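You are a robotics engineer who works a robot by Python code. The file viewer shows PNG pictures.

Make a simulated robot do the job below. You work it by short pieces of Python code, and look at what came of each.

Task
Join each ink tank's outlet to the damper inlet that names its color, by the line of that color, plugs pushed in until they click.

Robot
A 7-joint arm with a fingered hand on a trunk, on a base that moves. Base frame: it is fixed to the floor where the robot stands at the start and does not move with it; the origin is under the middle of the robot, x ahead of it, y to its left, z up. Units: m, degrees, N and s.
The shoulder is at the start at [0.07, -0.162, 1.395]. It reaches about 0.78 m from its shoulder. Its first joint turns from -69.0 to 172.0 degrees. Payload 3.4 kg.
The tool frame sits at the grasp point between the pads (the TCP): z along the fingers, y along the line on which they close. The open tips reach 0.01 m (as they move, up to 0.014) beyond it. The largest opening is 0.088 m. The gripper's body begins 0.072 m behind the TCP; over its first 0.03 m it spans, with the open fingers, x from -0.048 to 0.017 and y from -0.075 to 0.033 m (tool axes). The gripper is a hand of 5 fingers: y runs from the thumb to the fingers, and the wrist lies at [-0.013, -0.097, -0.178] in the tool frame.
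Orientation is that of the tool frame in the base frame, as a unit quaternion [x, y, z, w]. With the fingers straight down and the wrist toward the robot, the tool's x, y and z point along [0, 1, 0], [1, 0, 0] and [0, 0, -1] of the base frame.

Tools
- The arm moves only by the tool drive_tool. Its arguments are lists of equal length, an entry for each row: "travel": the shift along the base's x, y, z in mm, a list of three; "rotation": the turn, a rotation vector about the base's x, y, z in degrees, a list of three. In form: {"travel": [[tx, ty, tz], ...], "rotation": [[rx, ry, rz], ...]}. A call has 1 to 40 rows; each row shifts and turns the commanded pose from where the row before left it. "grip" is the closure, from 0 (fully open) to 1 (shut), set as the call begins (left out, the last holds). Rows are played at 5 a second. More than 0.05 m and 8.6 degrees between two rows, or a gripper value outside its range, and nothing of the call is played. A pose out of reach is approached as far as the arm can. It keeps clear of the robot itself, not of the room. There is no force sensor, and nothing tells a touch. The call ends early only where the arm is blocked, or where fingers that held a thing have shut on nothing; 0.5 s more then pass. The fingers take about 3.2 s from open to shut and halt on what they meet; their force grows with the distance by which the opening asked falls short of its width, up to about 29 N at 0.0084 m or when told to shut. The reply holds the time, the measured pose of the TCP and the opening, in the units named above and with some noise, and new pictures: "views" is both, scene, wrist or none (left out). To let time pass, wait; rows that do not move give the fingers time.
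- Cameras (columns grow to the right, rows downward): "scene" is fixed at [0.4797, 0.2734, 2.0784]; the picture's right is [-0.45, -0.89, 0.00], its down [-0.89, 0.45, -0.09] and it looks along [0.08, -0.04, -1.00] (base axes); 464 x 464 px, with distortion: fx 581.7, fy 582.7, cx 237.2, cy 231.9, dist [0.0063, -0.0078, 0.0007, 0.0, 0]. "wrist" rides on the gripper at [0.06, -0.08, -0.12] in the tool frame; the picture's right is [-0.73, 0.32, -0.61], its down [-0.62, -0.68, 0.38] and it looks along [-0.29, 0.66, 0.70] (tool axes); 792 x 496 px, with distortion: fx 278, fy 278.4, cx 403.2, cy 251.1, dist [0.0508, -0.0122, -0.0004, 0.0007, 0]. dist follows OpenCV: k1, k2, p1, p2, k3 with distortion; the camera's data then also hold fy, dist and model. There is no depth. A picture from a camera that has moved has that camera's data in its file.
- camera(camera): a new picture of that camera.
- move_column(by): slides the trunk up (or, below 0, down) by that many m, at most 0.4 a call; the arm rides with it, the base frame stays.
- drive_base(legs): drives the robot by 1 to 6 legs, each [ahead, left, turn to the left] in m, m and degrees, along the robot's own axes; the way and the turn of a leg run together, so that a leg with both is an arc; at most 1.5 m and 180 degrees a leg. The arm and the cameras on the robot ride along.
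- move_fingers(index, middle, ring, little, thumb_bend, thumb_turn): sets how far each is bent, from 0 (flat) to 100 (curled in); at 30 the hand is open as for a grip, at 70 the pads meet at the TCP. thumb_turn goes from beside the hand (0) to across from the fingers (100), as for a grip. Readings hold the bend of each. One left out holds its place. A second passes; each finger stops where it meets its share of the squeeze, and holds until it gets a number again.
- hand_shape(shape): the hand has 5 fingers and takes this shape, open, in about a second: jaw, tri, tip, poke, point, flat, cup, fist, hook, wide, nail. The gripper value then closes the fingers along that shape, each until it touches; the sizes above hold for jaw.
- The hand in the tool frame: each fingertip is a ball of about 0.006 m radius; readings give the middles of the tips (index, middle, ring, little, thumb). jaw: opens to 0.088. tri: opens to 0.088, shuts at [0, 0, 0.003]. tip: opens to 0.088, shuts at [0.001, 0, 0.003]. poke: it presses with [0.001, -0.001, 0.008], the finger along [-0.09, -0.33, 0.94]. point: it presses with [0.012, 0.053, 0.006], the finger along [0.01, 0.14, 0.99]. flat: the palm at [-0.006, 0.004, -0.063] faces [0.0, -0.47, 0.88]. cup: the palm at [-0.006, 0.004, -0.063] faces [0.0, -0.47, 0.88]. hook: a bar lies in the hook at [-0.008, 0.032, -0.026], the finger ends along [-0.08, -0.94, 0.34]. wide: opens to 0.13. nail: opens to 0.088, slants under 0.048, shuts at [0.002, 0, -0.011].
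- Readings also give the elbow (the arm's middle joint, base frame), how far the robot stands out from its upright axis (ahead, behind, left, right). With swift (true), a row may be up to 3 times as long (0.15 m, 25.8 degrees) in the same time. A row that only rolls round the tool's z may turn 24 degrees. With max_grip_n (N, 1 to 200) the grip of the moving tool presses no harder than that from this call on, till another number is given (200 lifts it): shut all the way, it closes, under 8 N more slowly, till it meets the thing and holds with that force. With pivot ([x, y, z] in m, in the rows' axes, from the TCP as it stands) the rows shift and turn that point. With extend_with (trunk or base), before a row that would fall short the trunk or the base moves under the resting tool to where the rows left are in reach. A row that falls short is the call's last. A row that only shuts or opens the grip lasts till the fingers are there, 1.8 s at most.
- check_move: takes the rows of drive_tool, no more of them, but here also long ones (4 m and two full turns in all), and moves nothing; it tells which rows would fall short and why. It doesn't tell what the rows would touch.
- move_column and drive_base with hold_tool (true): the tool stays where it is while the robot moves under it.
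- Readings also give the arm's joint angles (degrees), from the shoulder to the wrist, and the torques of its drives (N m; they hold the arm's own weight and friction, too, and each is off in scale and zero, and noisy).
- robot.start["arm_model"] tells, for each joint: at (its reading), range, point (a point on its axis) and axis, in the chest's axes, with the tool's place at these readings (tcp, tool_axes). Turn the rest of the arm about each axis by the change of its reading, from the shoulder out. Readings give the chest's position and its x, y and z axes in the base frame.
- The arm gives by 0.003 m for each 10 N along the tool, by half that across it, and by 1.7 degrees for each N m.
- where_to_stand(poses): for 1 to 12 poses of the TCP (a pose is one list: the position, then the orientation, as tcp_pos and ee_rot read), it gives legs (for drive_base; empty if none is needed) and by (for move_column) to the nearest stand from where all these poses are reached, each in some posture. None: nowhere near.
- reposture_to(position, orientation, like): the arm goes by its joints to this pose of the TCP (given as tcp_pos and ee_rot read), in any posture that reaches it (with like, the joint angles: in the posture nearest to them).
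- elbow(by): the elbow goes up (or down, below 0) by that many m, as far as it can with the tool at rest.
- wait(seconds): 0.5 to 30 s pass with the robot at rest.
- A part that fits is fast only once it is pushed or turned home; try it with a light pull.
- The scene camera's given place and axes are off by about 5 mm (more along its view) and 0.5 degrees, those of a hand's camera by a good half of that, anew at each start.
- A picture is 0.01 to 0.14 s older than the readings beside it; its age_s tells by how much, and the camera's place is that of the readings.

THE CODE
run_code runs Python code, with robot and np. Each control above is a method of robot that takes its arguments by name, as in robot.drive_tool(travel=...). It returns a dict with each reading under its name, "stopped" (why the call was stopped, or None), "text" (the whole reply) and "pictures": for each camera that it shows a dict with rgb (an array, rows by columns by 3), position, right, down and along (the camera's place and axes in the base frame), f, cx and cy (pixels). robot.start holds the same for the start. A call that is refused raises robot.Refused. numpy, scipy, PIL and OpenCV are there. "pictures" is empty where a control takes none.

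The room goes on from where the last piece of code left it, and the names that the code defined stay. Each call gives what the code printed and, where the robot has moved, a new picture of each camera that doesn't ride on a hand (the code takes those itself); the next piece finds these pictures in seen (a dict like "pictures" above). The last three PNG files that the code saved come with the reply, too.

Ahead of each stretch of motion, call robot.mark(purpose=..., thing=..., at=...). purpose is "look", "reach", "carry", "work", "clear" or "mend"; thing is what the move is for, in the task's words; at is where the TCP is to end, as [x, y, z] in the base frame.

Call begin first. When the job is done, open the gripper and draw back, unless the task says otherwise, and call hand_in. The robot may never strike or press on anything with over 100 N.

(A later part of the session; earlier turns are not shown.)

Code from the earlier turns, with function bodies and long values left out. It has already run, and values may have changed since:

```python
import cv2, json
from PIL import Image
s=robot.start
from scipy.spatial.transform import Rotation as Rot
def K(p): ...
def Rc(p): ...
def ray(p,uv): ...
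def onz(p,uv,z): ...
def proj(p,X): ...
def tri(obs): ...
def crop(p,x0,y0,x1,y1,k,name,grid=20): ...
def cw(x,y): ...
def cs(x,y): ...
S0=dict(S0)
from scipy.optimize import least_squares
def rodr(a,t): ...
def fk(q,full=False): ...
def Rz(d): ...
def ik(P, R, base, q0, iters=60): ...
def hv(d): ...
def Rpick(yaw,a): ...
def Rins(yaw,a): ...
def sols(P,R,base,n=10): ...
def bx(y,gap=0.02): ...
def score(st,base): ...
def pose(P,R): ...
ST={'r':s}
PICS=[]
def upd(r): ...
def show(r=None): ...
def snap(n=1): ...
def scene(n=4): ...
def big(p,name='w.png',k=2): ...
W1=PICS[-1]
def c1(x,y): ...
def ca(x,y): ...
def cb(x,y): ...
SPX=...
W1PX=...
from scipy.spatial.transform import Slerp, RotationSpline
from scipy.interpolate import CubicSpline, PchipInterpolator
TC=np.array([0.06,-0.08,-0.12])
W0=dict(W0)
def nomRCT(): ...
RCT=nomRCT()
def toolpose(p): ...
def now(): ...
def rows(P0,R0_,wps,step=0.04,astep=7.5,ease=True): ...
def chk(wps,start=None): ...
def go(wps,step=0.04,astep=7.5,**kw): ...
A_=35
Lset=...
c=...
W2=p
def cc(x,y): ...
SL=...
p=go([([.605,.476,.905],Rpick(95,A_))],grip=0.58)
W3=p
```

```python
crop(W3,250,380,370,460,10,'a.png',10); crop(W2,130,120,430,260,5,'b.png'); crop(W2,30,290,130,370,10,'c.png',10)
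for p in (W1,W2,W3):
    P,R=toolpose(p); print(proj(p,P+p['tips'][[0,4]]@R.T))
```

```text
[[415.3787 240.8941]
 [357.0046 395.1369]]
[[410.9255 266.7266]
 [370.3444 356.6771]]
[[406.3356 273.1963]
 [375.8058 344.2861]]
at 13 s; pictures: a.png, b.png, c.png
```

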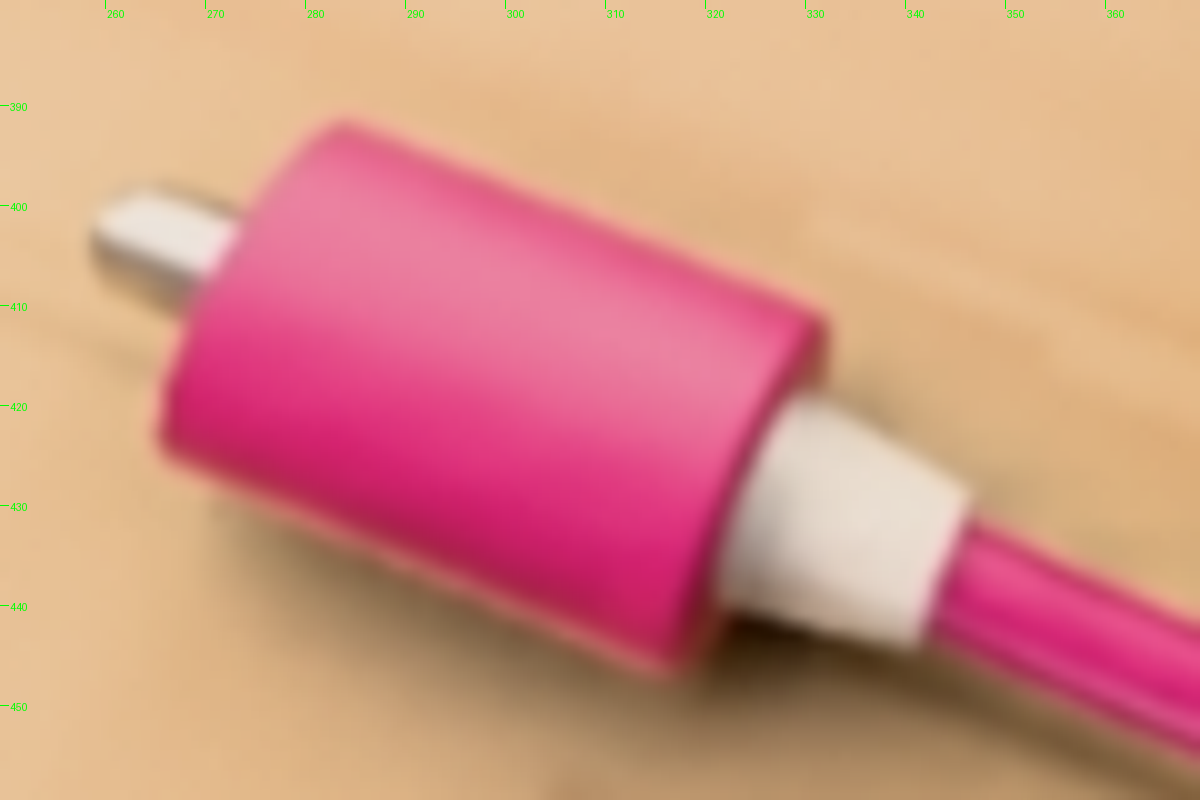

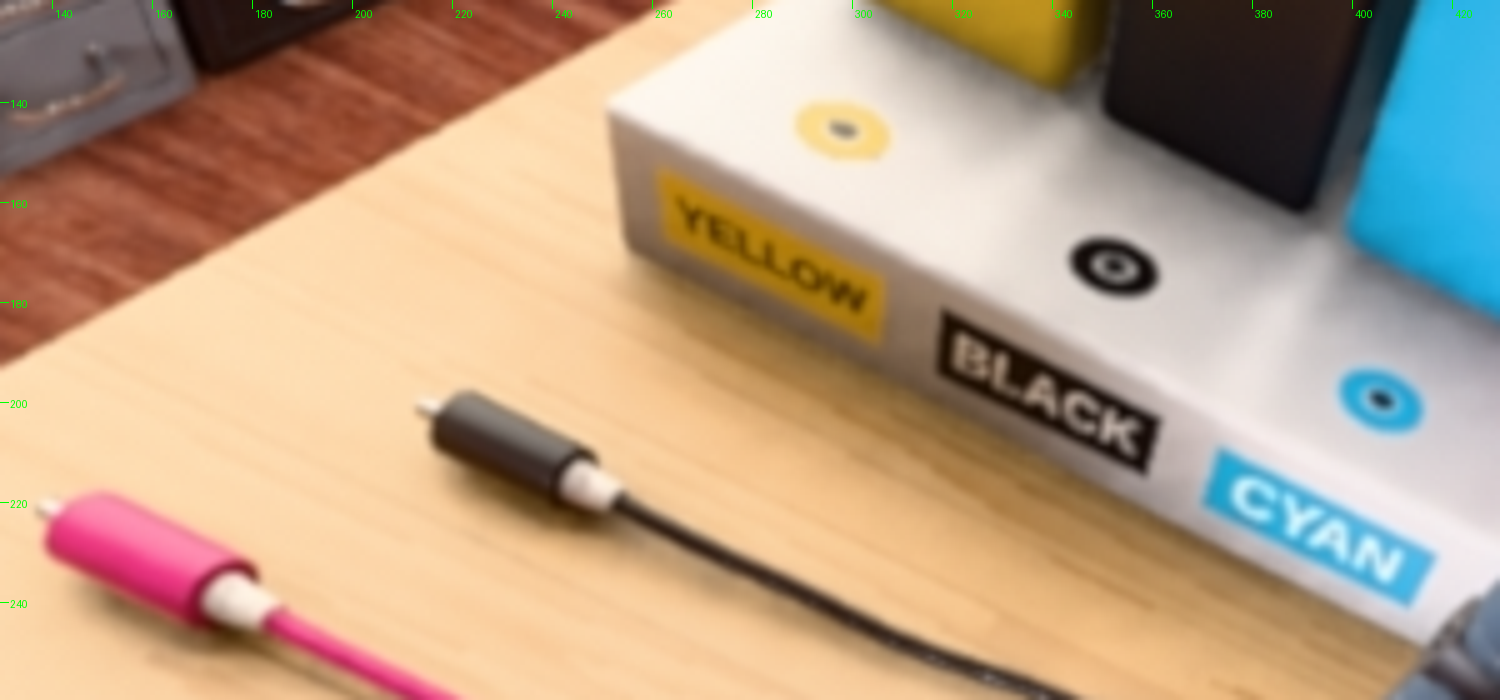

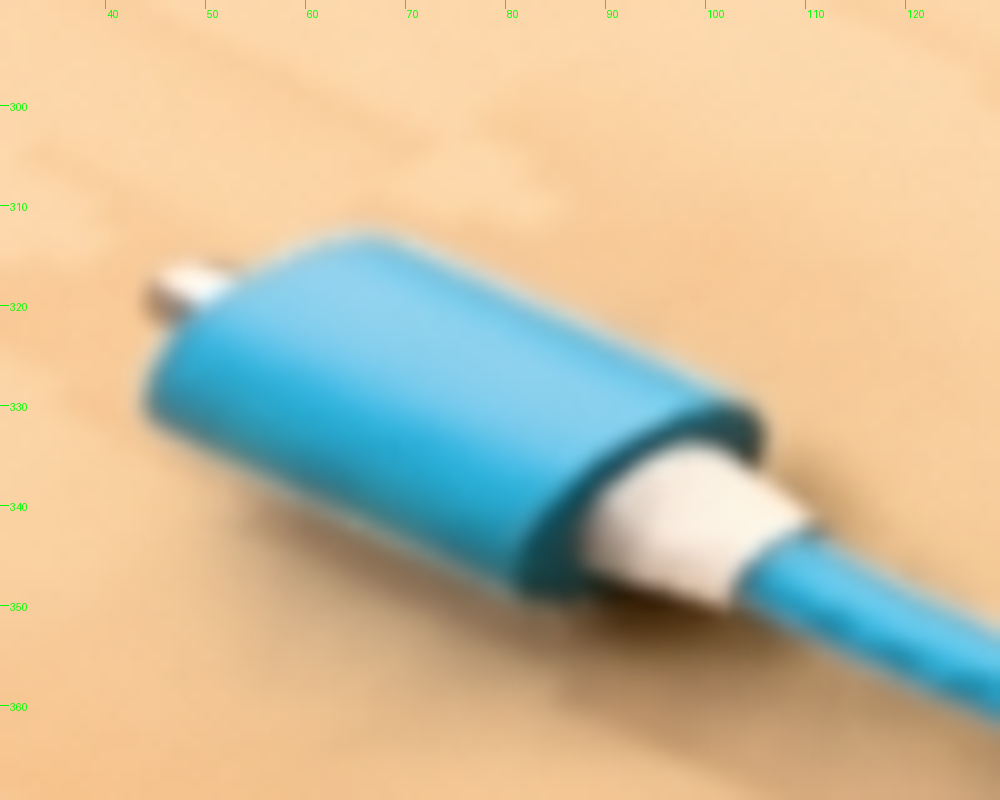

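```python
def mk(x0,y0,k): return lambda x,y:(x0+x/k-.5,y0+y/k-.5)
c2=mk(130,120,5);c3a=mk(250,380,10);c3=mk(280,200,6);c2c=mk(30,290,10);hb=mk(0,0,2)
def blob(p,uv,rad=3,dark=True):
    g=p['rgb'].astype(float).mean(2);u,v=uv
    for _ in range(6):
        ys,xs=np.mgrid[int(v)-rad-2:int(v)+rad+3,int(u)-rad-2:int(u)+rad+3];m=np.clip(rad+.5-np.hypot(xs-u,ys-v),0,1);a=g[ys,xs]
        th=(a[m>0].max()+a[m>0].min())/2; w=np.clip(th-a if dark else a-th,0,None)*m;u,v=(w*xs).sum()/w.sum(),(w*ys).sum()/w.sum()
    return (u,v)
CAM={'S':S0,'W1':W1,'W2':W2,'W3':W3}
OBS=[]
for n in SPX: OBS.append(('S',n,SPX[n],.25))
for n in W1PX: OBS.append(('W1',n,W1PX[n],.3))
OBS+=[('W2','y',c2(843,130),.3),('W2','k',c2(1114,267),.3),('W2','c',c2(1381,400),.3),('W3','y',blob(W3,hb(907,398),5),.3),
 ('W2','kcol',c2(617,498),.6),('W1','kcol',c1(195,233),.6),('S','kcol',cc(307,125),.5),
 ('W2','mcol',c2(270,617),.6),('W3','mcol',c3a(947,570),.6),('S','mcol',cc(347,431),.5),('W1','mcol',hb(340,68),.8),
 ('W2','ccol',c2c(778,562),.8),('S','ccol',cc(711,742),.5),('W1','ccol',hb(239,119),.8),
 ('W2','ktip',c2(418,402),.7),('W3','ktip',c3(459,731),.7),('S','ktip',cc(114,250),.7),('W1','ktip',c1(70,110),.8),
 ('W2','mtip',c2(42,505),.8),('W3','mtip',c3a(100,222),.8),('S','mtip',cc(156,555),.7),
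 ('W2','yl1',c2(655,166),.6),('W3','yl1',c3(738,141),.6),('W1','yl1',c1(280,43),.8),
 ('W2','yl2',c2(663,240),.6),('W3','yl2',c3(731,265),.6),('W1','yl2',c1(269,96),.8),
 ('W2','kl3',c2(1146,477),.5),('W1','kl3',c1(567,418),.6),('W2','kl1',c2(943,309),.5),('W1','kl1',c1(456,231),.6),
 ('W2','cl3',c2(1411,610),.5),('W1','cl3',c1(714,575),.6),
 ('W3','tfl',hb(802,254),.8),('S','tfl',ca(1,652),.7)]
TIPOBS=[(W3['tips'][0],c3(772,450)),(W2['tips'][0],hb(824,535)),(W1['tips'][0],hb(831,485))]
def applyoff(p,o):
    q=dict(p);R=Rot.from_matrix(Rc(p)).as_matrix();q['position']=np.array(p['position'])+R@o[:3];R=R@Rot.from_rotvec(o[3:]).as_matrix();q['right'],q['down'],q['along']=R.T;return q
def toolcam(o):
    q=dict(W3);q['position']=TC;q['right'],q['down'],q['along']=RCT.T;return applyoff(q,o)
def BA(verbose=True):
    global HE,SO,PT,PO
    names=sorted({o[1] for o in OBS});wc=[c for c in CAM if c!='S']
    X0=[]
    for n in names:
        ob=[(CAM[c],uv) for c,m,uv,_ in OBS if m==n]; X0.append(tri(ob)[0] if len(ob)>1 else onz(ob[0][0],ob[0][1],.903))
    def un(x): return x[:6],x[6:12],dict(zip(wc,x[12:12+6*len(wc)].reshape(-1,6))),dict(zip(names,x[12+6*len(wc):].reshape(-1,3)))
    by={c:[o for o in OBS if o[0]==c] for c in CAM}
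    def f(x):
        he,so,po,pt=un(x);r=[he[:3]/.002,he[3:]/np.radians(.2),so[:3]/np.array([.005,.005,.01]),so[3:]/np.radians(.4)]
        for c in CAM:
            q=applyoff(CAM[c],so if c=='S' else he+po[c])
            if c!='S': r+=[po[c][:3]/.0005,po[c][3:]/np.radians(.07)]
            if by[c]: r.append(((proj(q,[pt[o[1]] for o in by[c]])-np.array([o[2] for o in by[c]]))/np.array([o[3] for o in by[c]])[:,None]).ravel())
        q=toolcam(he); r.append((proj(q,[t[0] for t in TIPOBS])-np.array([t[1] for t in TIPOBS])).ravel()/1.2)
        r.append([(pt[a][2]-pt[b][2])/.0002 for a,b in [('y','k'),('k','c'),('c','m'),('d1','d2'),('d2','d3'),('d3','d4')]])
        for a,b,c in [('y','k','c'),('k','c','m'),('d1','d2','d3'),('d2','d3','d4')]: r.append((pt[a]+pt[c]-2*pt[b])/.0001)
        return np.concatenate(r)
    x0=np.r_[np.zeros(12+6*len(wc)),np.ravel(X0)];so_=least_squares(f,x0,x_scale=1e-3,loss='soft_l1',f_scale=2)
    HE,SO,PO,PT=un(so_.x);sd=np.sqrt(np.diag(np.linalg.inv(so_.jac.T@so_.jac)));sdh,_,_,sdp=un(sd)
    print('cost',so_.cost,len(so_.fun)-len(x0),'HE',HE[:3]*1000,np.degrees(HE[3:]),'sd',sdh[:3]*1000,'SO',SO[:3]*1000,np.degrees(SO[3:]))
    if verbose:
        for n in names: print(n,PT[n],(sdp[n]*1000).round(1))
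        for c in wc: print(c,(PO[c][:3]*1000).round(2),np.degrees(PO[c][3:]).round(2))
    for c,n,uv,sg in OBS:
        e=proj(applyoff(CAM[c],SO if c=='S' else HE+PO[c]),PT[n])[0]-uv
        if np.abs(e).max()>2*sg: print('res',c,n,e)
RCT=nomRCT(); print(np.mean([p['R'].T@(p['position']-p['tcp']) for p in PICS],0))
BA()
```

```text
[ 0.06   -0.0798 -0.1205]
cost 12.579009498783375 67 HE [-1.1906 -0.7373  0.4652] [-0.0846  0.1991 -0.0953] sd [0.6247 0.6014 1.8789] SO [ 2.279  -0.4835 -3.2275] [-0.1298  0.1353  0.3157]
c [0.7225 0.3281 0.9075] [1.8 0.7 1.8]
ccol [0.4536 0.4361 0.8718] [1.4 1.6 2.9]
cl3 [0.6952 0.2946 0.8764] [3.2 1.1 3.3]
d1 [0.743  0.1453 0.907 ] [2.2 0.8 2.2]
d2 [0.7496 0.0859 0.907 ] [2.3 0.9 2.2]
d3 [0.7562 0.0265 0.907 ] [2.5 1.  2.2]
d4 [ 0.7628 -0.033   0.907 ] [2.7 1.2 2.2]
k [0.7143 0.4022 0.9075] [1.7 0.8 1.8]
kcol [0.6048 0.4538 0.8716] [1.8 1.3 2.4]
kl1 [0.6809 0.4275 0.8974] [4.8 3.3 4.8]
kl3 [0.6909 0.3709 0.8727] [3.9 1.9 4. ]
ktip [0.5999 0.501  0.8701] [1.6 1.1 2.4]
m [0.7306 0.2541 0.9075] [1.9 0.8 1.9]
mcol [0.5439 0.4741 0.8727] [1.4 0.9 2.2]
mtip [0.5391 0.5209 0.8718] [1.4 1.3 2.7]
tfl [0.8897 0.6009 0.8622] [2.9 1.8 2.6]
y [0.7062 0.4763 0.9075] [1.7 0.9 1.8]
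yl1 [0.6739 0.5037 0.8956] [2.1 1.2 2.3]
yl2 [0.6714 0.5018 0.8765] [2.1 1.2 2.3]
W1 [0.02 0.05 0.23] [ 0.02  0.03 -0.05]
W2 [-0.07  0.11 -0.29] [-0.04 -0.01  0.03]
W3 [-0.04 -0.16  0.1 ] [0.01 0.01 0.01]
res W1 ccol [2.0118 1.0338]
at 13 s; pictures: none, as the robot has not moved
```

```python
from scipy.ndimage import map_coordinates, gaussian_filter
from PIL import ImageDraw
def cal(p): return applyoff(p,HE)
def nrm(v): v=np.array(v,float); return v/np.linalg.norm(v)
DIM=dict(rb=.0093,Lb=.028,rn=.003,Ln=.011,rt=.0018,ch=.002)
def frame(p,F,d):
    v=p['position']-F;e1=nrm(v-d*(v@d));return e1,np.cross(d,e1),np.linalg.norm(v-d*(v@d)),v@d
def samples(p,F,d,D):
    e1,e2,rho,sc=frame(p,F,d);S=[]
    for sg in(1,-1):
        for t in np.linspace(.08,.92,14):S.append(('bs',t,sg))
        for t in np.linspace(.15,.9,6):S.append(('ns',t,sg))
    for t in np.linspace(-.72,.72,15):S.append(('bf',t,0));S.append(('br',t,0))
    for t in(-.25,0,.25):S.append(('nt',t,0))
    return S
def spt(p,F,d,D,S,dt=0):
    e1,e2,rho,sc=frame(p,F,d);out=[]
    for k,t,sg in S:
        t=t+dt
        if k=='bs': s_,r=-t*D['Lb'],D['rb'];ph=sg*np.arccos(r/rho)
        elif k=='ns': s_,r=t*(D['Ln']-D['ch']),D['rn'];ph=sg*np.arccos(r/rho)
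        elif k=='bf': s_,r=0,D['rb'];ph=t*np.pi/2+(np.pi if sc>0 else 0)
        elif k=='br': s_,r=-D['Lb'],D['rb'];ph=t*np.pi/2+(np.pi if sc<-D['Lb'] else 0)
        else: s_,r=D['Ln'],D['rt'];ph=t*np.pi/2+(np.pi if sc>D['Ln'] else 0)
        out.append(F+d*s_+r*(np.cos(ph)*e1+np.sin(ph)*e2))
    return proj(p,out)
def hull(p,F,d,segs):
    e1,e2,_,_=frame(p,F,d);a=np.linspace(0,2*np.pi,48)
    X=np.vstack([F+d*s_+r*(np.outer(np.cos(a),e1)+np.outer(np.sin(a),e2)) for s_,r in segs]);return cv2.convexHull(proj(p,X).astype(np.float32))
def hulls(p,F,d,D): return hull(p,F,d,[(0,D['rb']),(-D['Lb'],D['rb'])]),hull(p,F,d,[(0,D['rn']),(D['Ln']-D['ch'],D['rn']),(D['Ln'],D['rt'])]),hull(p,F,d,[(-D['Lb'],.0055),(-D['Lb']-.01,.0035)])
def ins(h,uv,m=1.5): return cv2.pointPolygonTest(np.array(h,np.float32),(float(uv[0]),float(uv[1])),True)>-m
def edges(p,F,d,D,rng_,occ):
    S=samples(p,F,d,D);uv=spt(p,F,d,D,S);tg=spt(p,F,d,D,S,.01)-uv;n=np.c_[-tg[:,1],tg[:,0]];n/=np.linalg.norm(n,axis=1)[:,None]
    hb_,hn,hc=hulls(p,F,d,D);img=(p['rgb']/255.)**1.0*255;out=[];ts=np.arange(-rng_-1,rng_+1.01,.25)
    for s_,u,nn in zip(S,uv,n):
        if s_[0][0]=='n' and ins(hb_,u): continue
        if s_[0][0]=='b' and (ins(hn,u) or ins(hc,u)): continue
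        if any(ins(o,u,2) for o in occ): continue
        pts=u+ts[:,None]*nn
        pr=np.array([map_coordinates(img[:,:,c],[pts[:,1],pts[:,0]],order=1,mode='nearest') for c in range(3)])
        g=np.linalg.norm(gaussian_filter(pr,(0,2.5),order=(0,1),mode='nearest'),axis=0)*4
        i=4+np.argmax((g*np.exp(-.5*(ts/(1.2*rng_))**2))[4:-4])
        while 4<i<len(g)-5 and max(g[i-1],g[i+1])>g[i]: i+=1 if g[i+1]>g[i] else -1
        if g[i]<5 or i<=4 or i>=len(g)-5: continue
        o=.5*(g[i-1]-g[i+1])/(g[i-1]-2*g[i]+g[i+1]-1e-9)
        out.append((s_,u+nn*(ts[i]+o*.25),nn,min(1,g[i]/20)))
    return out
def fitplug(views,F,d,free=(),prior=None,rngs=(5,3,2,2),D=None):
    D=dict(D or DIM);F=np.array(F,float);d=nrm(d)
    for rg in rngs:
        E=[edges(p,F,d,D,rg,occ) for p,occ in views];a=nrm(np.cross(d,[.3,.5,.8]));b=np.cross(d,a)
        def un(x):
            DD=dict(D)
            for i,k in enumerate(free):DD[k]=D[k]+x[5+i]
            return F+x[:3],nrm(d+a*x[3]*30+b*x[4]*30),DD
        def f(x):
            FF,dd,DD=un(x);r=[]
            for (p,occ),e in zip(views,E):
                if e: r.append(((spt(p,FF,dd,DD,[t[0] for t in e])-np.array([t[1] for t in e]))*np.array([t[2] for t in e])).sum(1)*np.array([t[3] for t in e])/.4)
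            if prior:r.append(prior(FF,dd))
            r.append(x/.02);return np.concatenate(r)
        so=least_squares(f,np.zeros(5+len(free)),x_scale=1e-3,loss='cauchy',f_scale=1.5 if rg<4 else 4);F,d,D=un(so.x)
    return F,d,D,E,float(np.median(np.abs(so.fun)))*.4
def overlay(p,F,d,name,E=None,D=None,k=8,half=55,extra=(),c=None):
    D=D or DIM;c=proj(p,F-d*.006)[0] if c is None else c;x0,y0=int(c[0])-half,int(c[1])-half
    im=crop(p,x0,y0,x0+2*half,y0+2*half,k,name,10);dr=ImageDraw.Draw(im);T=lambda u:((u[0]-x0+.5)*k,(u[1]-y0+.5)*k)
    for h in hulls(p,F,d,D): pts=[T(u) for u in h[:,0]];dr.line(pts+pts[:1],fill=(0,255,0))
    for e in (E or []): x,y=T(e[1]);dr.ellipse([x-2,y-2,x+2,y+2],fill=(255,0,0))
    for X in extra: dr.line([T(u) for u in proj(p,X)],fill=(0,120,255))
    im.save(name);return im
Q={c:applyoff(CAM[c],HE+PO[c]) for c in PO}; SC=applyoff(S0,SO)
F,d,D,E,e=fitplug([(Q['W3'],[]),(Q['W2'],[])],PT['mtip']-hv(96)*.011,hv(96),free=('rb','Lb','rn','Ln'))
print(F,d,D,e); overlay(Q['W3'],F,d,'a.png',E[0],D); overlay(Q['W2'],F,d,'b.png',E[1],D,half=35)
DM=D
th3=[c3(*u) for u in [(505,900),(540,825),(600,800),(690,808),(810,790),(860,770),(900,620),(1100,620),(1100,1100),(505,1100)]]
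F,d,D,E,e=fitplug([(Q['W3'],[th3]),(Q['W2'],[])],PT['ktip']-hv(96)*.011,hv(96),free=('rb','Lb','rn','Ln'),D=DM)
print(F,d,D,e); overlay(Q['W3'],F,d,'c.png',E[0],D)
```

```text
[0.5405 0.5112 0.8714] [-0.0666  0.9933 -0.0944] {'rb': np.float64(0.007664445417552413), 'Lb': np.float64(0.026988886833679077), 'rn': np.float64(0.001191809360636369), 'Ln': np.float64(0.009448597154080562), 'rt': 0.0018, 'ch': 0.002} 0.1876929627858951
[0.6007 0.4909 0.8708] [-0.0968  0.9938 -0.0549] {'rb': np.float64(0.00750987224635853), 'Lb': np.float64(0.021325071625276235), 'rn': np.float64(-2.6235546339735025e-10), 'Ln': np.float64(0.009092164584487729), 'rt': 0.0018, 'ch': 0.002} 0.08854775901870898
at 13 s; pictures: a.png, b.png, c.png
```

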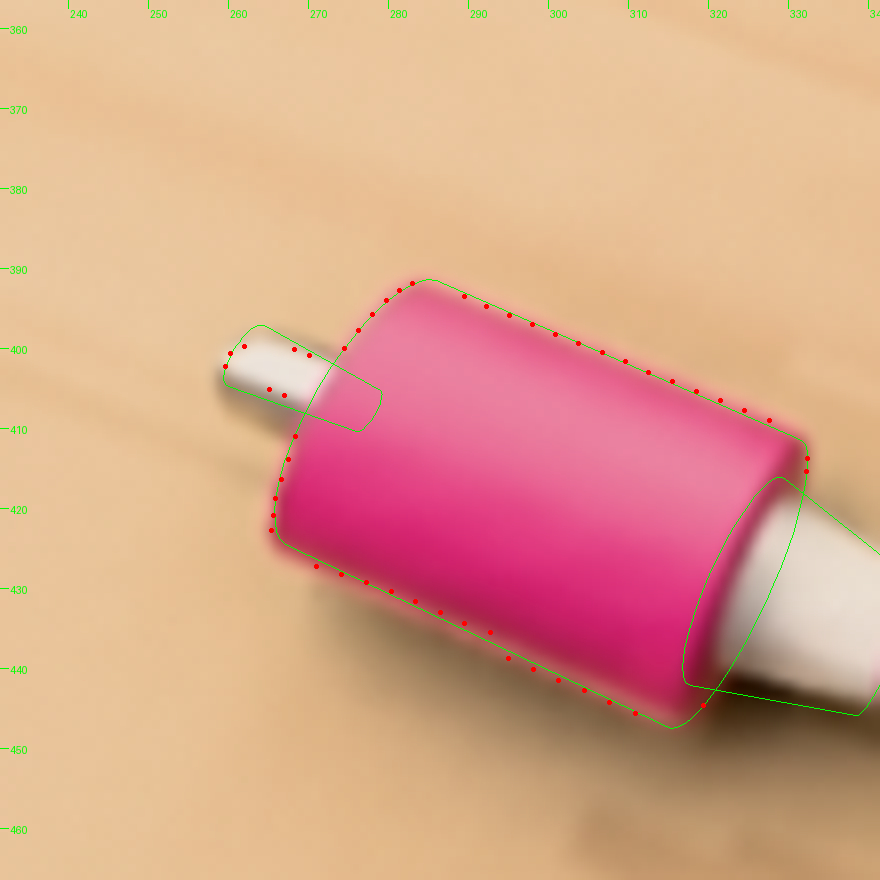

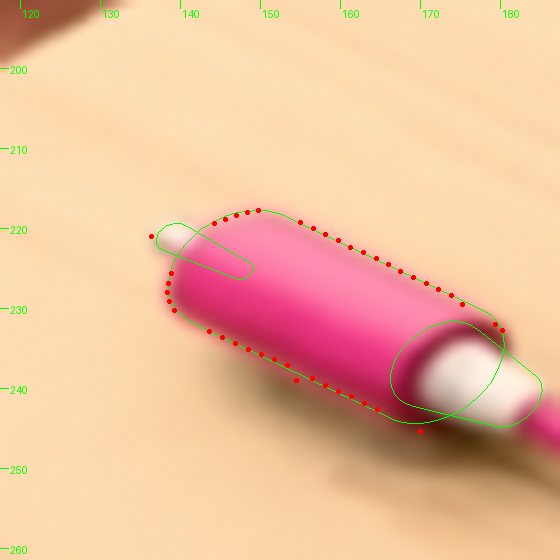

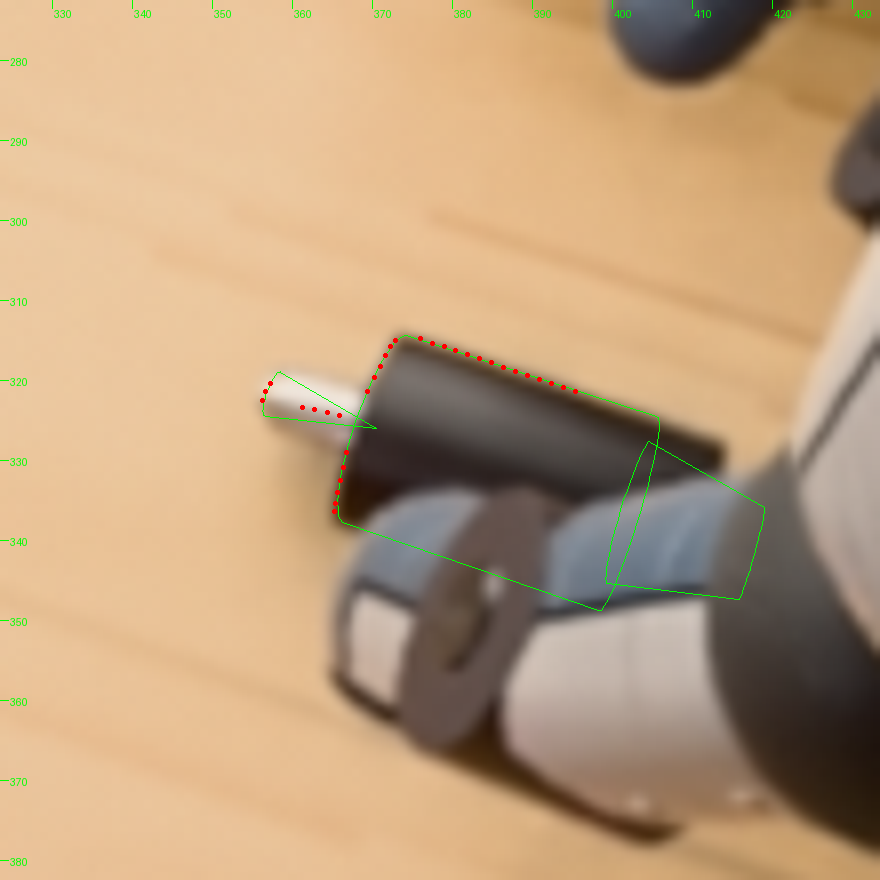

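```python
DIM=dict(rb=.0078,Lb=.027,rn=.0024,Ln=.0095,rt=.0013,ch=.002)
def samples(p,F,d,D):
    S=[]
    for sg in(1,-1):
        for t in np.linspace(.06,.94,20):S.append(('bs',t,sg))
    for t in np.linspace(-.72,.72,19):S.append(('bf',t,0));S.append(('br',t,0))
    return S
S3=scene(8)
P,R=toolpose(W3);uv=proj(SC,P+W3['tips'][[0,4]]@R.T);print(uv)
im=crop(S3,95,235,165,320,14,'a.png',10);dr=ImageDraw.Draw(im)
for u in uv: x,y=(u[0]-95+.5)*14,(u[1]-235+.5)*14;dr.ellipse([x-42,y-42,x+42,y+42],outline=(0,255,0))
im.save('a.png')
def enh(p,x0,y0,x1,y1,k,name):
    a=p['rgb'].astype(float);m=gaussian_filter(a,(10,10,0));crop(np.clip(128+(a-m)*5,0,255).astype(np.uint8),x0,y0,x1,y1,k,name)
enh(W2,340,290,520,490,5,'b.png');enh(W1,250,120,340,230,9,'c.png')
```

```text
[[111.0487 262.4271]
 [123.57   282.8377]]
at 13 s; pictures: a.png, b.png, c.png
```

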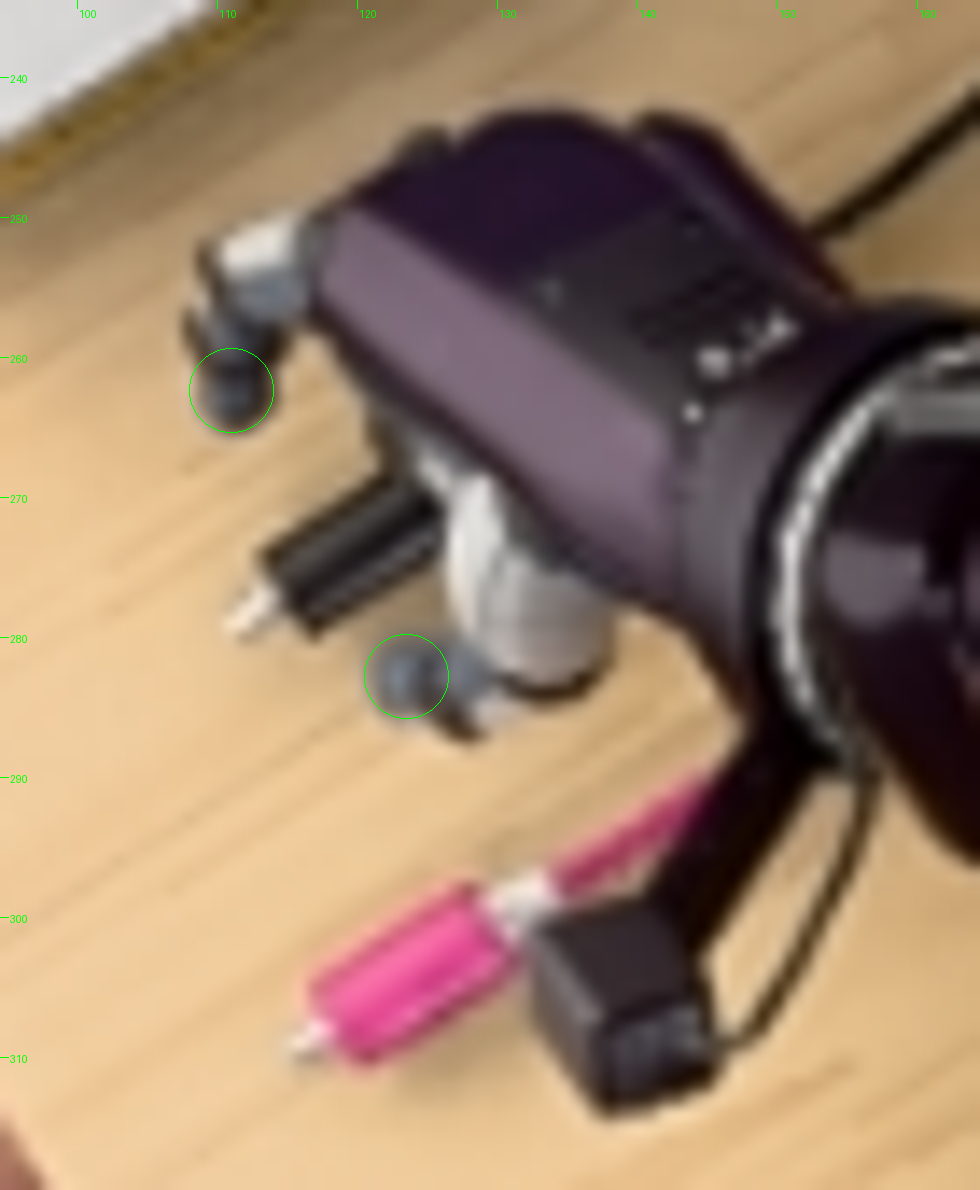

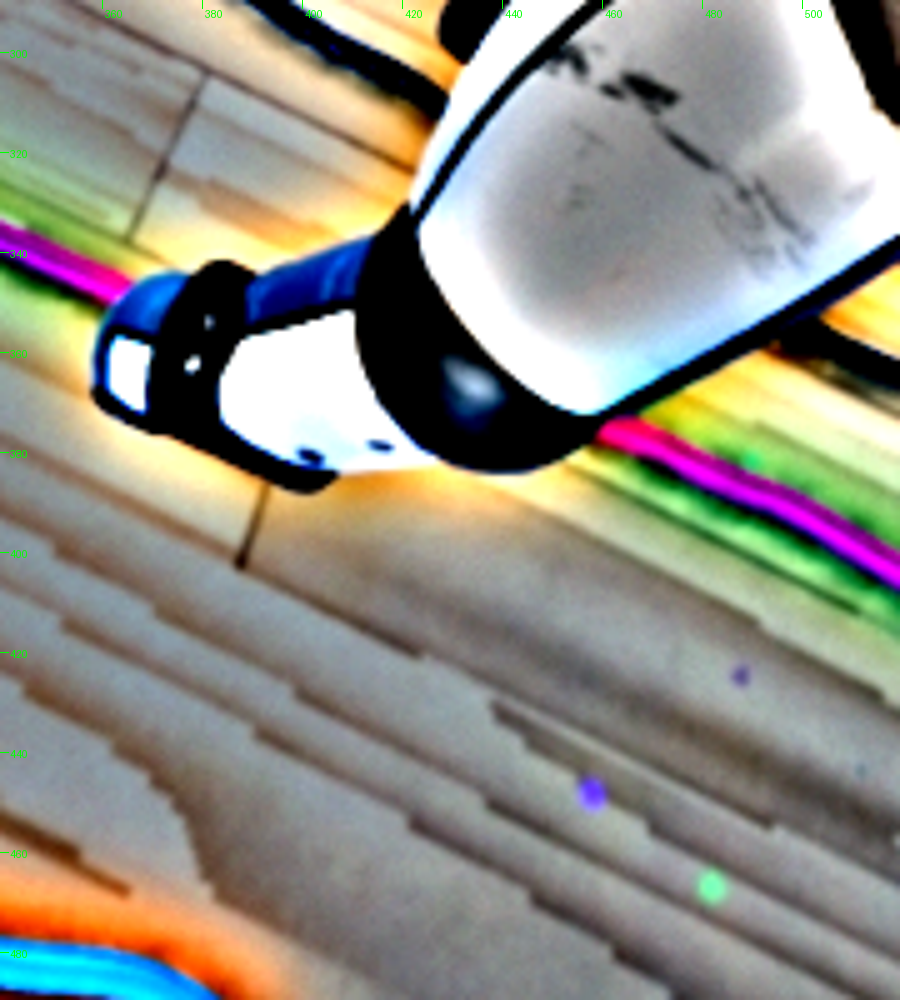

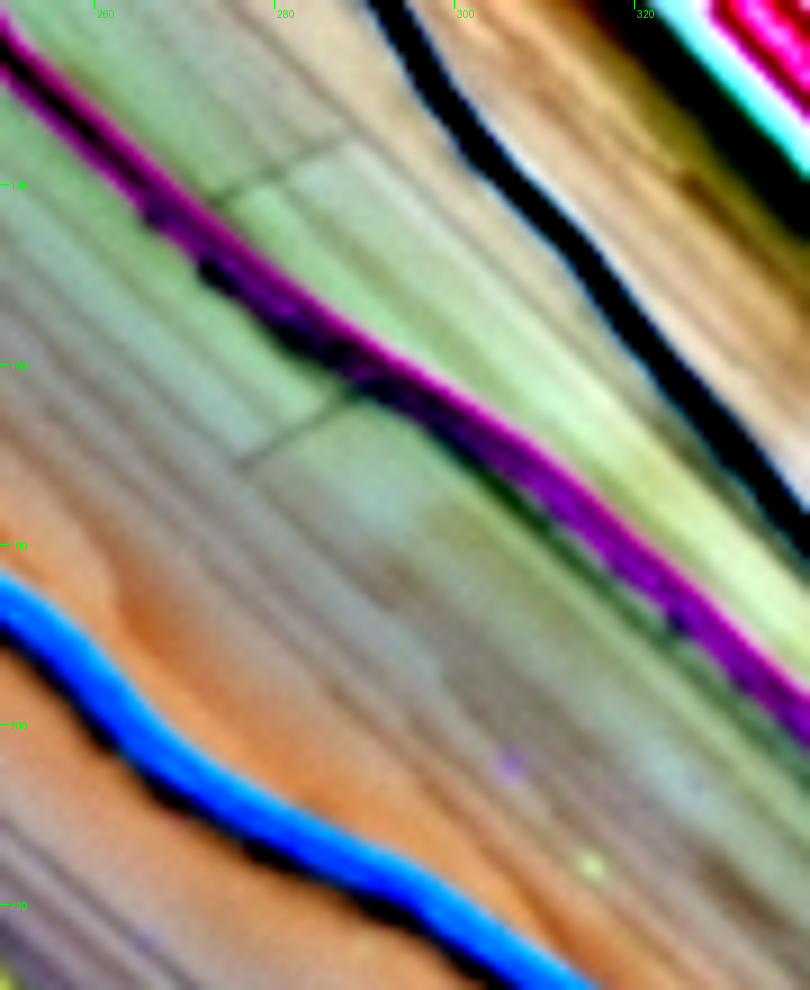

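```python
e2=mk(340,290,5);e1=mk(250,120,9)
OBS+=[('W2','s1',e2(591,793),.3),('W1','s1',e1(511,765),.3),('W2','s2',e2(711,887),.3),('W1','s2',e1(593,865),.3),('W2','s3',e2(208,70),.5),('W1','s3',e1(354,135),.6),('W2','s4',e2(241,566),.5),('W1','s4',e1(241,464),.6)]
BA()
Q={c:applyoff(CAM[c],HE+PO[c]) for c in PO}; SC=applyoff(S0,SO)
P,R=toolpose(W3);print(proj(SC,P+W3['tips'][[0,4]]@R.T))
F,d,D,E,e=fitplug([(cal(W3),[th3]),(cal(W2),[])],PT['ktip']-hv(96)*.0095,hv(96),rngs=(3,2,2))
print(F,d,e); overlay(cal(W3),F,d,'c.png',E[0],D)
```

```text
cost 13.513989616003855 71 HE [-1.108  -0.818   0.3296] [-0.108   0.1733 -0.0972] sd [0.6124 0.5935 1.8608] SO [ 2.345  -0.4827 -3.1659] [-0.1357  0.1345  0.3148]
c [0.7223 0.3281 0.9075] [1.8 0.7 1.8]
ccol [0.4535 0.4361 0.872 ] [1.4 1.6 2.9]
cl3 [0.6951 0.2946 0.8764] [3.2 1.1 3.3]
d1 [0.7429 0.1454 0.9068] [2.2 0.8 2.2]
d2 [0.7495 0.0859 0.9068] [2.3 0.9 2.2]
d3 [0.7561 0.0265 0.9068] [2.5 1.  2.2]
d4 [ 0.7627 -0.033   0.9068] [2.6 1.2 2.2]
k [0.7142 0.4022 0.9075] [1.7 0.8 1.8]
kcol [0.6047 0.4538 0.8717] [1.7 1.3 2.4]
kl1 [0.6807 0.4275 0.8974] [4.8 3.3 4.8]
kl3 [0.6907 0.3709 0.8728] [3.9 1.9 4. ]
ktip [0.5997 0.501  0.8702] [1.6 1.1 2.4]
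m [0.7304 0.2541 0.9075] [1.9 0.8 1.8]
mcol [0.5437 0.4741 0.8728] [1.4 0.9 2.1]
mtip [0.5389 0.5209 0.8718] [1.4 1.3 2.7]
s1 [0.5256 0.163  0.8631] [1.6 0.8 2. ]
s2 [0.5239 0.1393 0.8633] [1.6 0.8 2. ]
s3 [0.6053 0.2856 0.8607] [2.2 0.9 3. ]
s4 [0.5243 0.2333 0.8643] [1.6 0.8 2.5]
tfl [0.8895 0.601  0.8621] [2.8 1.8 2.6]
y [0.7061 0.4763 0.9075] [1.7 0.9 1.8]
yl1 [0.6738 0.5037 0.8957] [2.1 1.2 2.2]
yl2 [0.6713 0.5018 0.8766] [2.  1.2 2.3]
W1 [-0.03  0.03  0.19] [ 0.02  0.03 -0.03]
W2 [ 0.01  0.08 -0.26] [-0.04 -0.02  0.01]
W3 [-0.07 -0.12  0.1 ] [0.01 0.01 0.01]
res W1 ccol [2.102  1.1253]
[[111.0182 262.3659]
 [123.54   282.7775]]
[0.6006 0.4899 0.8712] [-0.0136  0.9914 -0.1303] 0.21820380392821825
at 13 s; pictures: c.png
```

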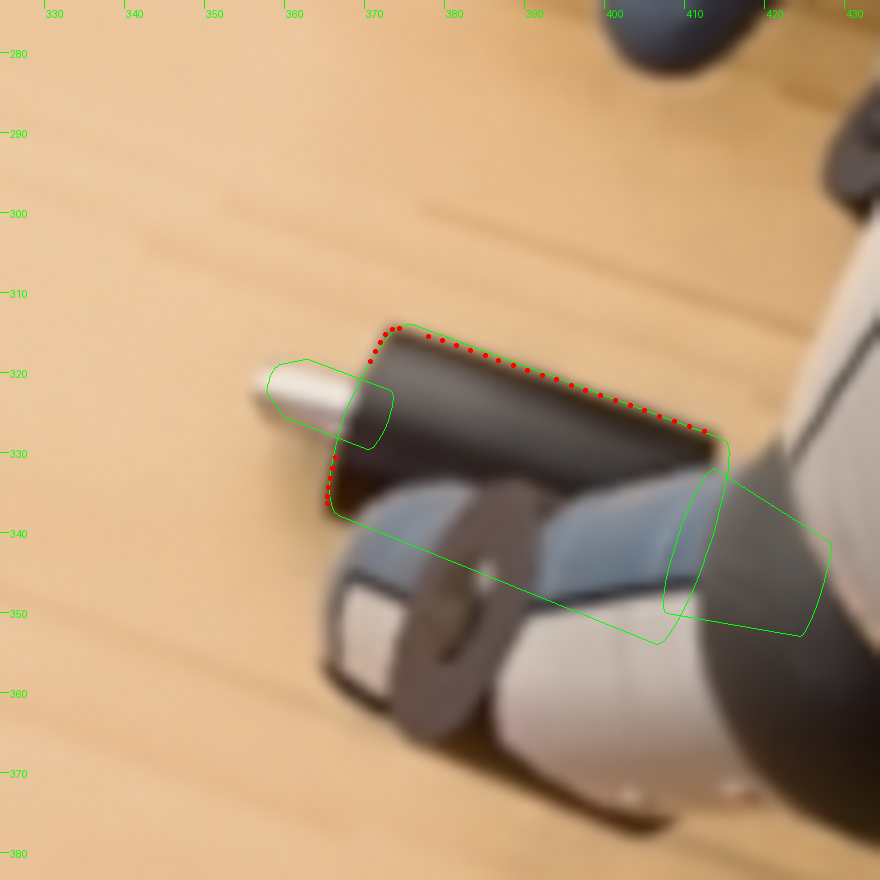

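```python
ZT=.863; PIN=np.array([.0005,0,.004])
R=Rpick(96,A_); G=np.array([.6025,.4753,.8712]); T=G-R@PIN
robot.mark(purpose='reach',thing="black line's left plug",at=T.tolist())
p=go([(T,R)],step=.012); W4=p
P,R=toolpose(p); print(P+p['tips'][[0,4]]@R.T, p['tips'][[0,4]])
overlay(cal(p),np.array([.6008,.4912,.8708]),hv(96),'a.png',half=60)
```

```text
3 rows; err mm [-0.3  0.7 -1.2] deg [-0.07 -0.18  0.01]
t 14.0 tcp [0.6021, 0.4735, 0.8739] [0.638, 0.71, 0.202, -0.221] gap 0.0347 q [48.6, 37.2, -86.9, 84.7, 14.5, -25.4, 104.2] tau [8.71, 3.06, 4.88, 3.57, -0.27, 0.4, 0.08] elbow [0.3976, 0.1495, 1.1313] chest [0.0691, 0.4127, 1.306] [0.0702, 0.4164, 11.8]
[[0.6265 0.4782 0.8699]
 [0.578  0.4729 0.8704]] [[ 0.0001  0.0244  0.0039]
 [ 0.0004 -0.0244  0.0033]]
at 14 s; pictures: scene, a.png
```

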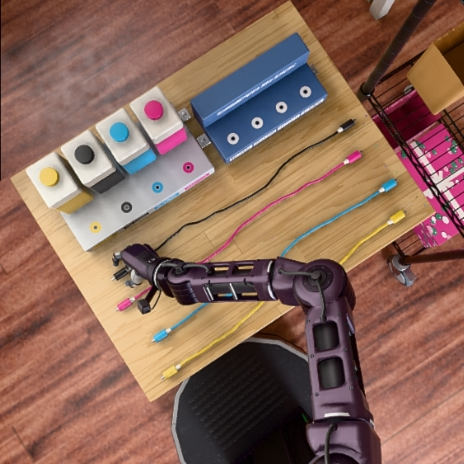

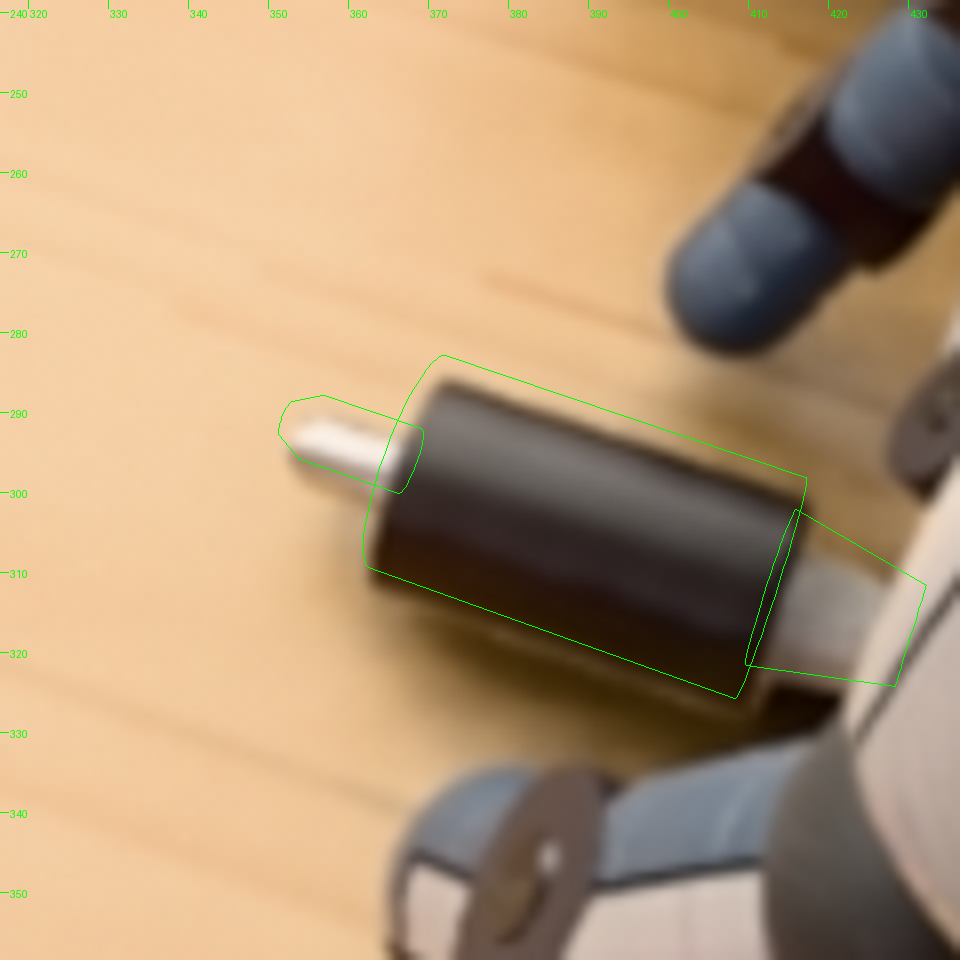

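```python
r=upd(robot.drive_tool(travel=[[0,0,0]],rotation=[[0,0,0]],grip=1.0)); show(); print(r['fingertips'],r['bend'])
p=snap(3); W5=p; print(toolpose(p)[0],toolpose(W4)[0])
crop(p,320,240,440,360,8,'a.png',10)
```

```text
t 15.7 tcp [0.6033, 0.4736, 0.8774] [0.638, 0.709, 0.203, -0.222] gap 0.0049 q [48.8, 37.4, -86.8, 85.2, 14.7, -25.5, 104.2] tau [6.5, 3.87, 2.47, 2.2, -0.04, -0.12, -0.08] elbow [0.3997, 0.1501, 1.136] chest [0.0684, 0.4135, 1.3062] [0.0702, 0.4164, 11.8]
[[0.0017, 0.0052, 0.0031], [-0.0069, -0.003, -0.0459], [-0.0204, -0.0058, -0.051], [-0.0303, -0.0068, -0.056], [0.0025, -0.008, 0.0004]] [70.0, 97.0, 98.0, 100.0, 65.0, 100.0]
[0.6023 0.4744 0.877 ] [0.6025 0.4733 0.873 ]
at 16 s; pictures: scene, a.png
```

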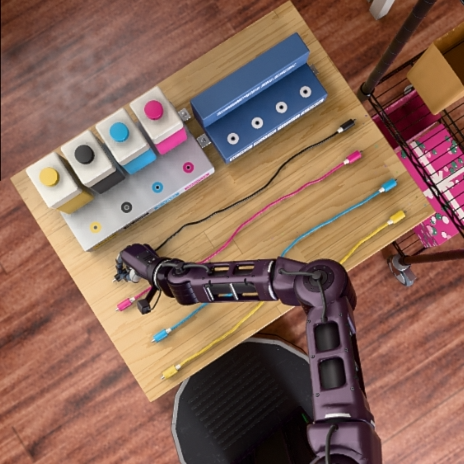

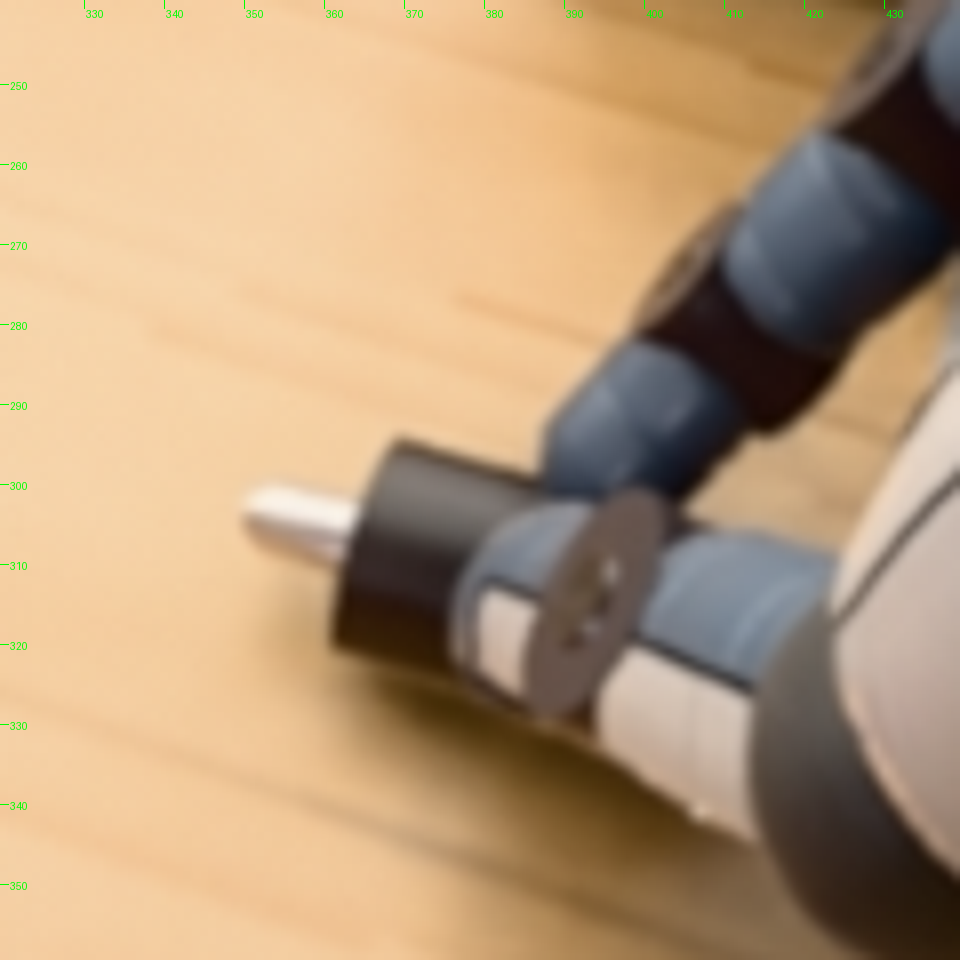

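```python
S5=scene(8)
P,R=toolpose(W5);uv=proj(SC,P+W5['tips'][[0,4]]@R.T);print(uv,P+W5['tips'][[0,4]]@R.T)
im=crop(S5,95,245,150,300,16,'a.png',10);dr=ImageDraw.Draw(im)
for u in uv: x,y=(u[0]-95+.5)*16,(u[1]-245+.5)*16;dr.ellipse([x-48,y-48,x+48,y+48],outline=(0,255,0))
im.save('a.png')
tiles=[]
for p in (W1,PICS[2],W2,W3,W5):
    row=[]
    for i in (0,4):
        q=toolcam(HE);X=p['tips'][i];u=proj(q,X)[0];x0,y0=int(u[0])-20,int(u[1])-20
        im=crop(p,x0,y0,x0+40,y0+40,8,'t.png',10);dr=ImageDraw.Draw(im)
        v=nrm(X-q['position']);a=nrm(np.cross(v,[1,0,0]));b=np.cross(v,a);an=np.linspace(0,2*np.pi,40)
        dr.line([((w[0]-x0+.5)*8,(w[1]-y0+.5)*8) for w in proj(q,X+.006*(np.outer(np.cos(an),a)+np.outer(np.sin(an),b)))],fill=(0,255,0));row.append(np.array(im))
    tiles.append(np.vstack(row))
Image.fromarray(np.hstack(tiles)).save('b.png')
F4,d4,D,E,e=fitplug([(cal(W4),[])],[.5995,.4912,.8700],hv(96),rngs=(4,3,2,2)); print(F4,d4,e)
overlay(cal(W4),F4,d4,'c.png',E[0])
import os; os.remove('t.png')
```

```text
[[118.7742 271.179 ]
 [122.2872 276.3223]] [[0.6072 0.4781 0.8755]
 [0.5941 0.4758 0.8781]]
[0.6037 0.4928 0.8634] [-0.1457  0.988   0.0517] 0.05033709188018999
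at 16 s; pictures: a.png, b.png, c.png
```

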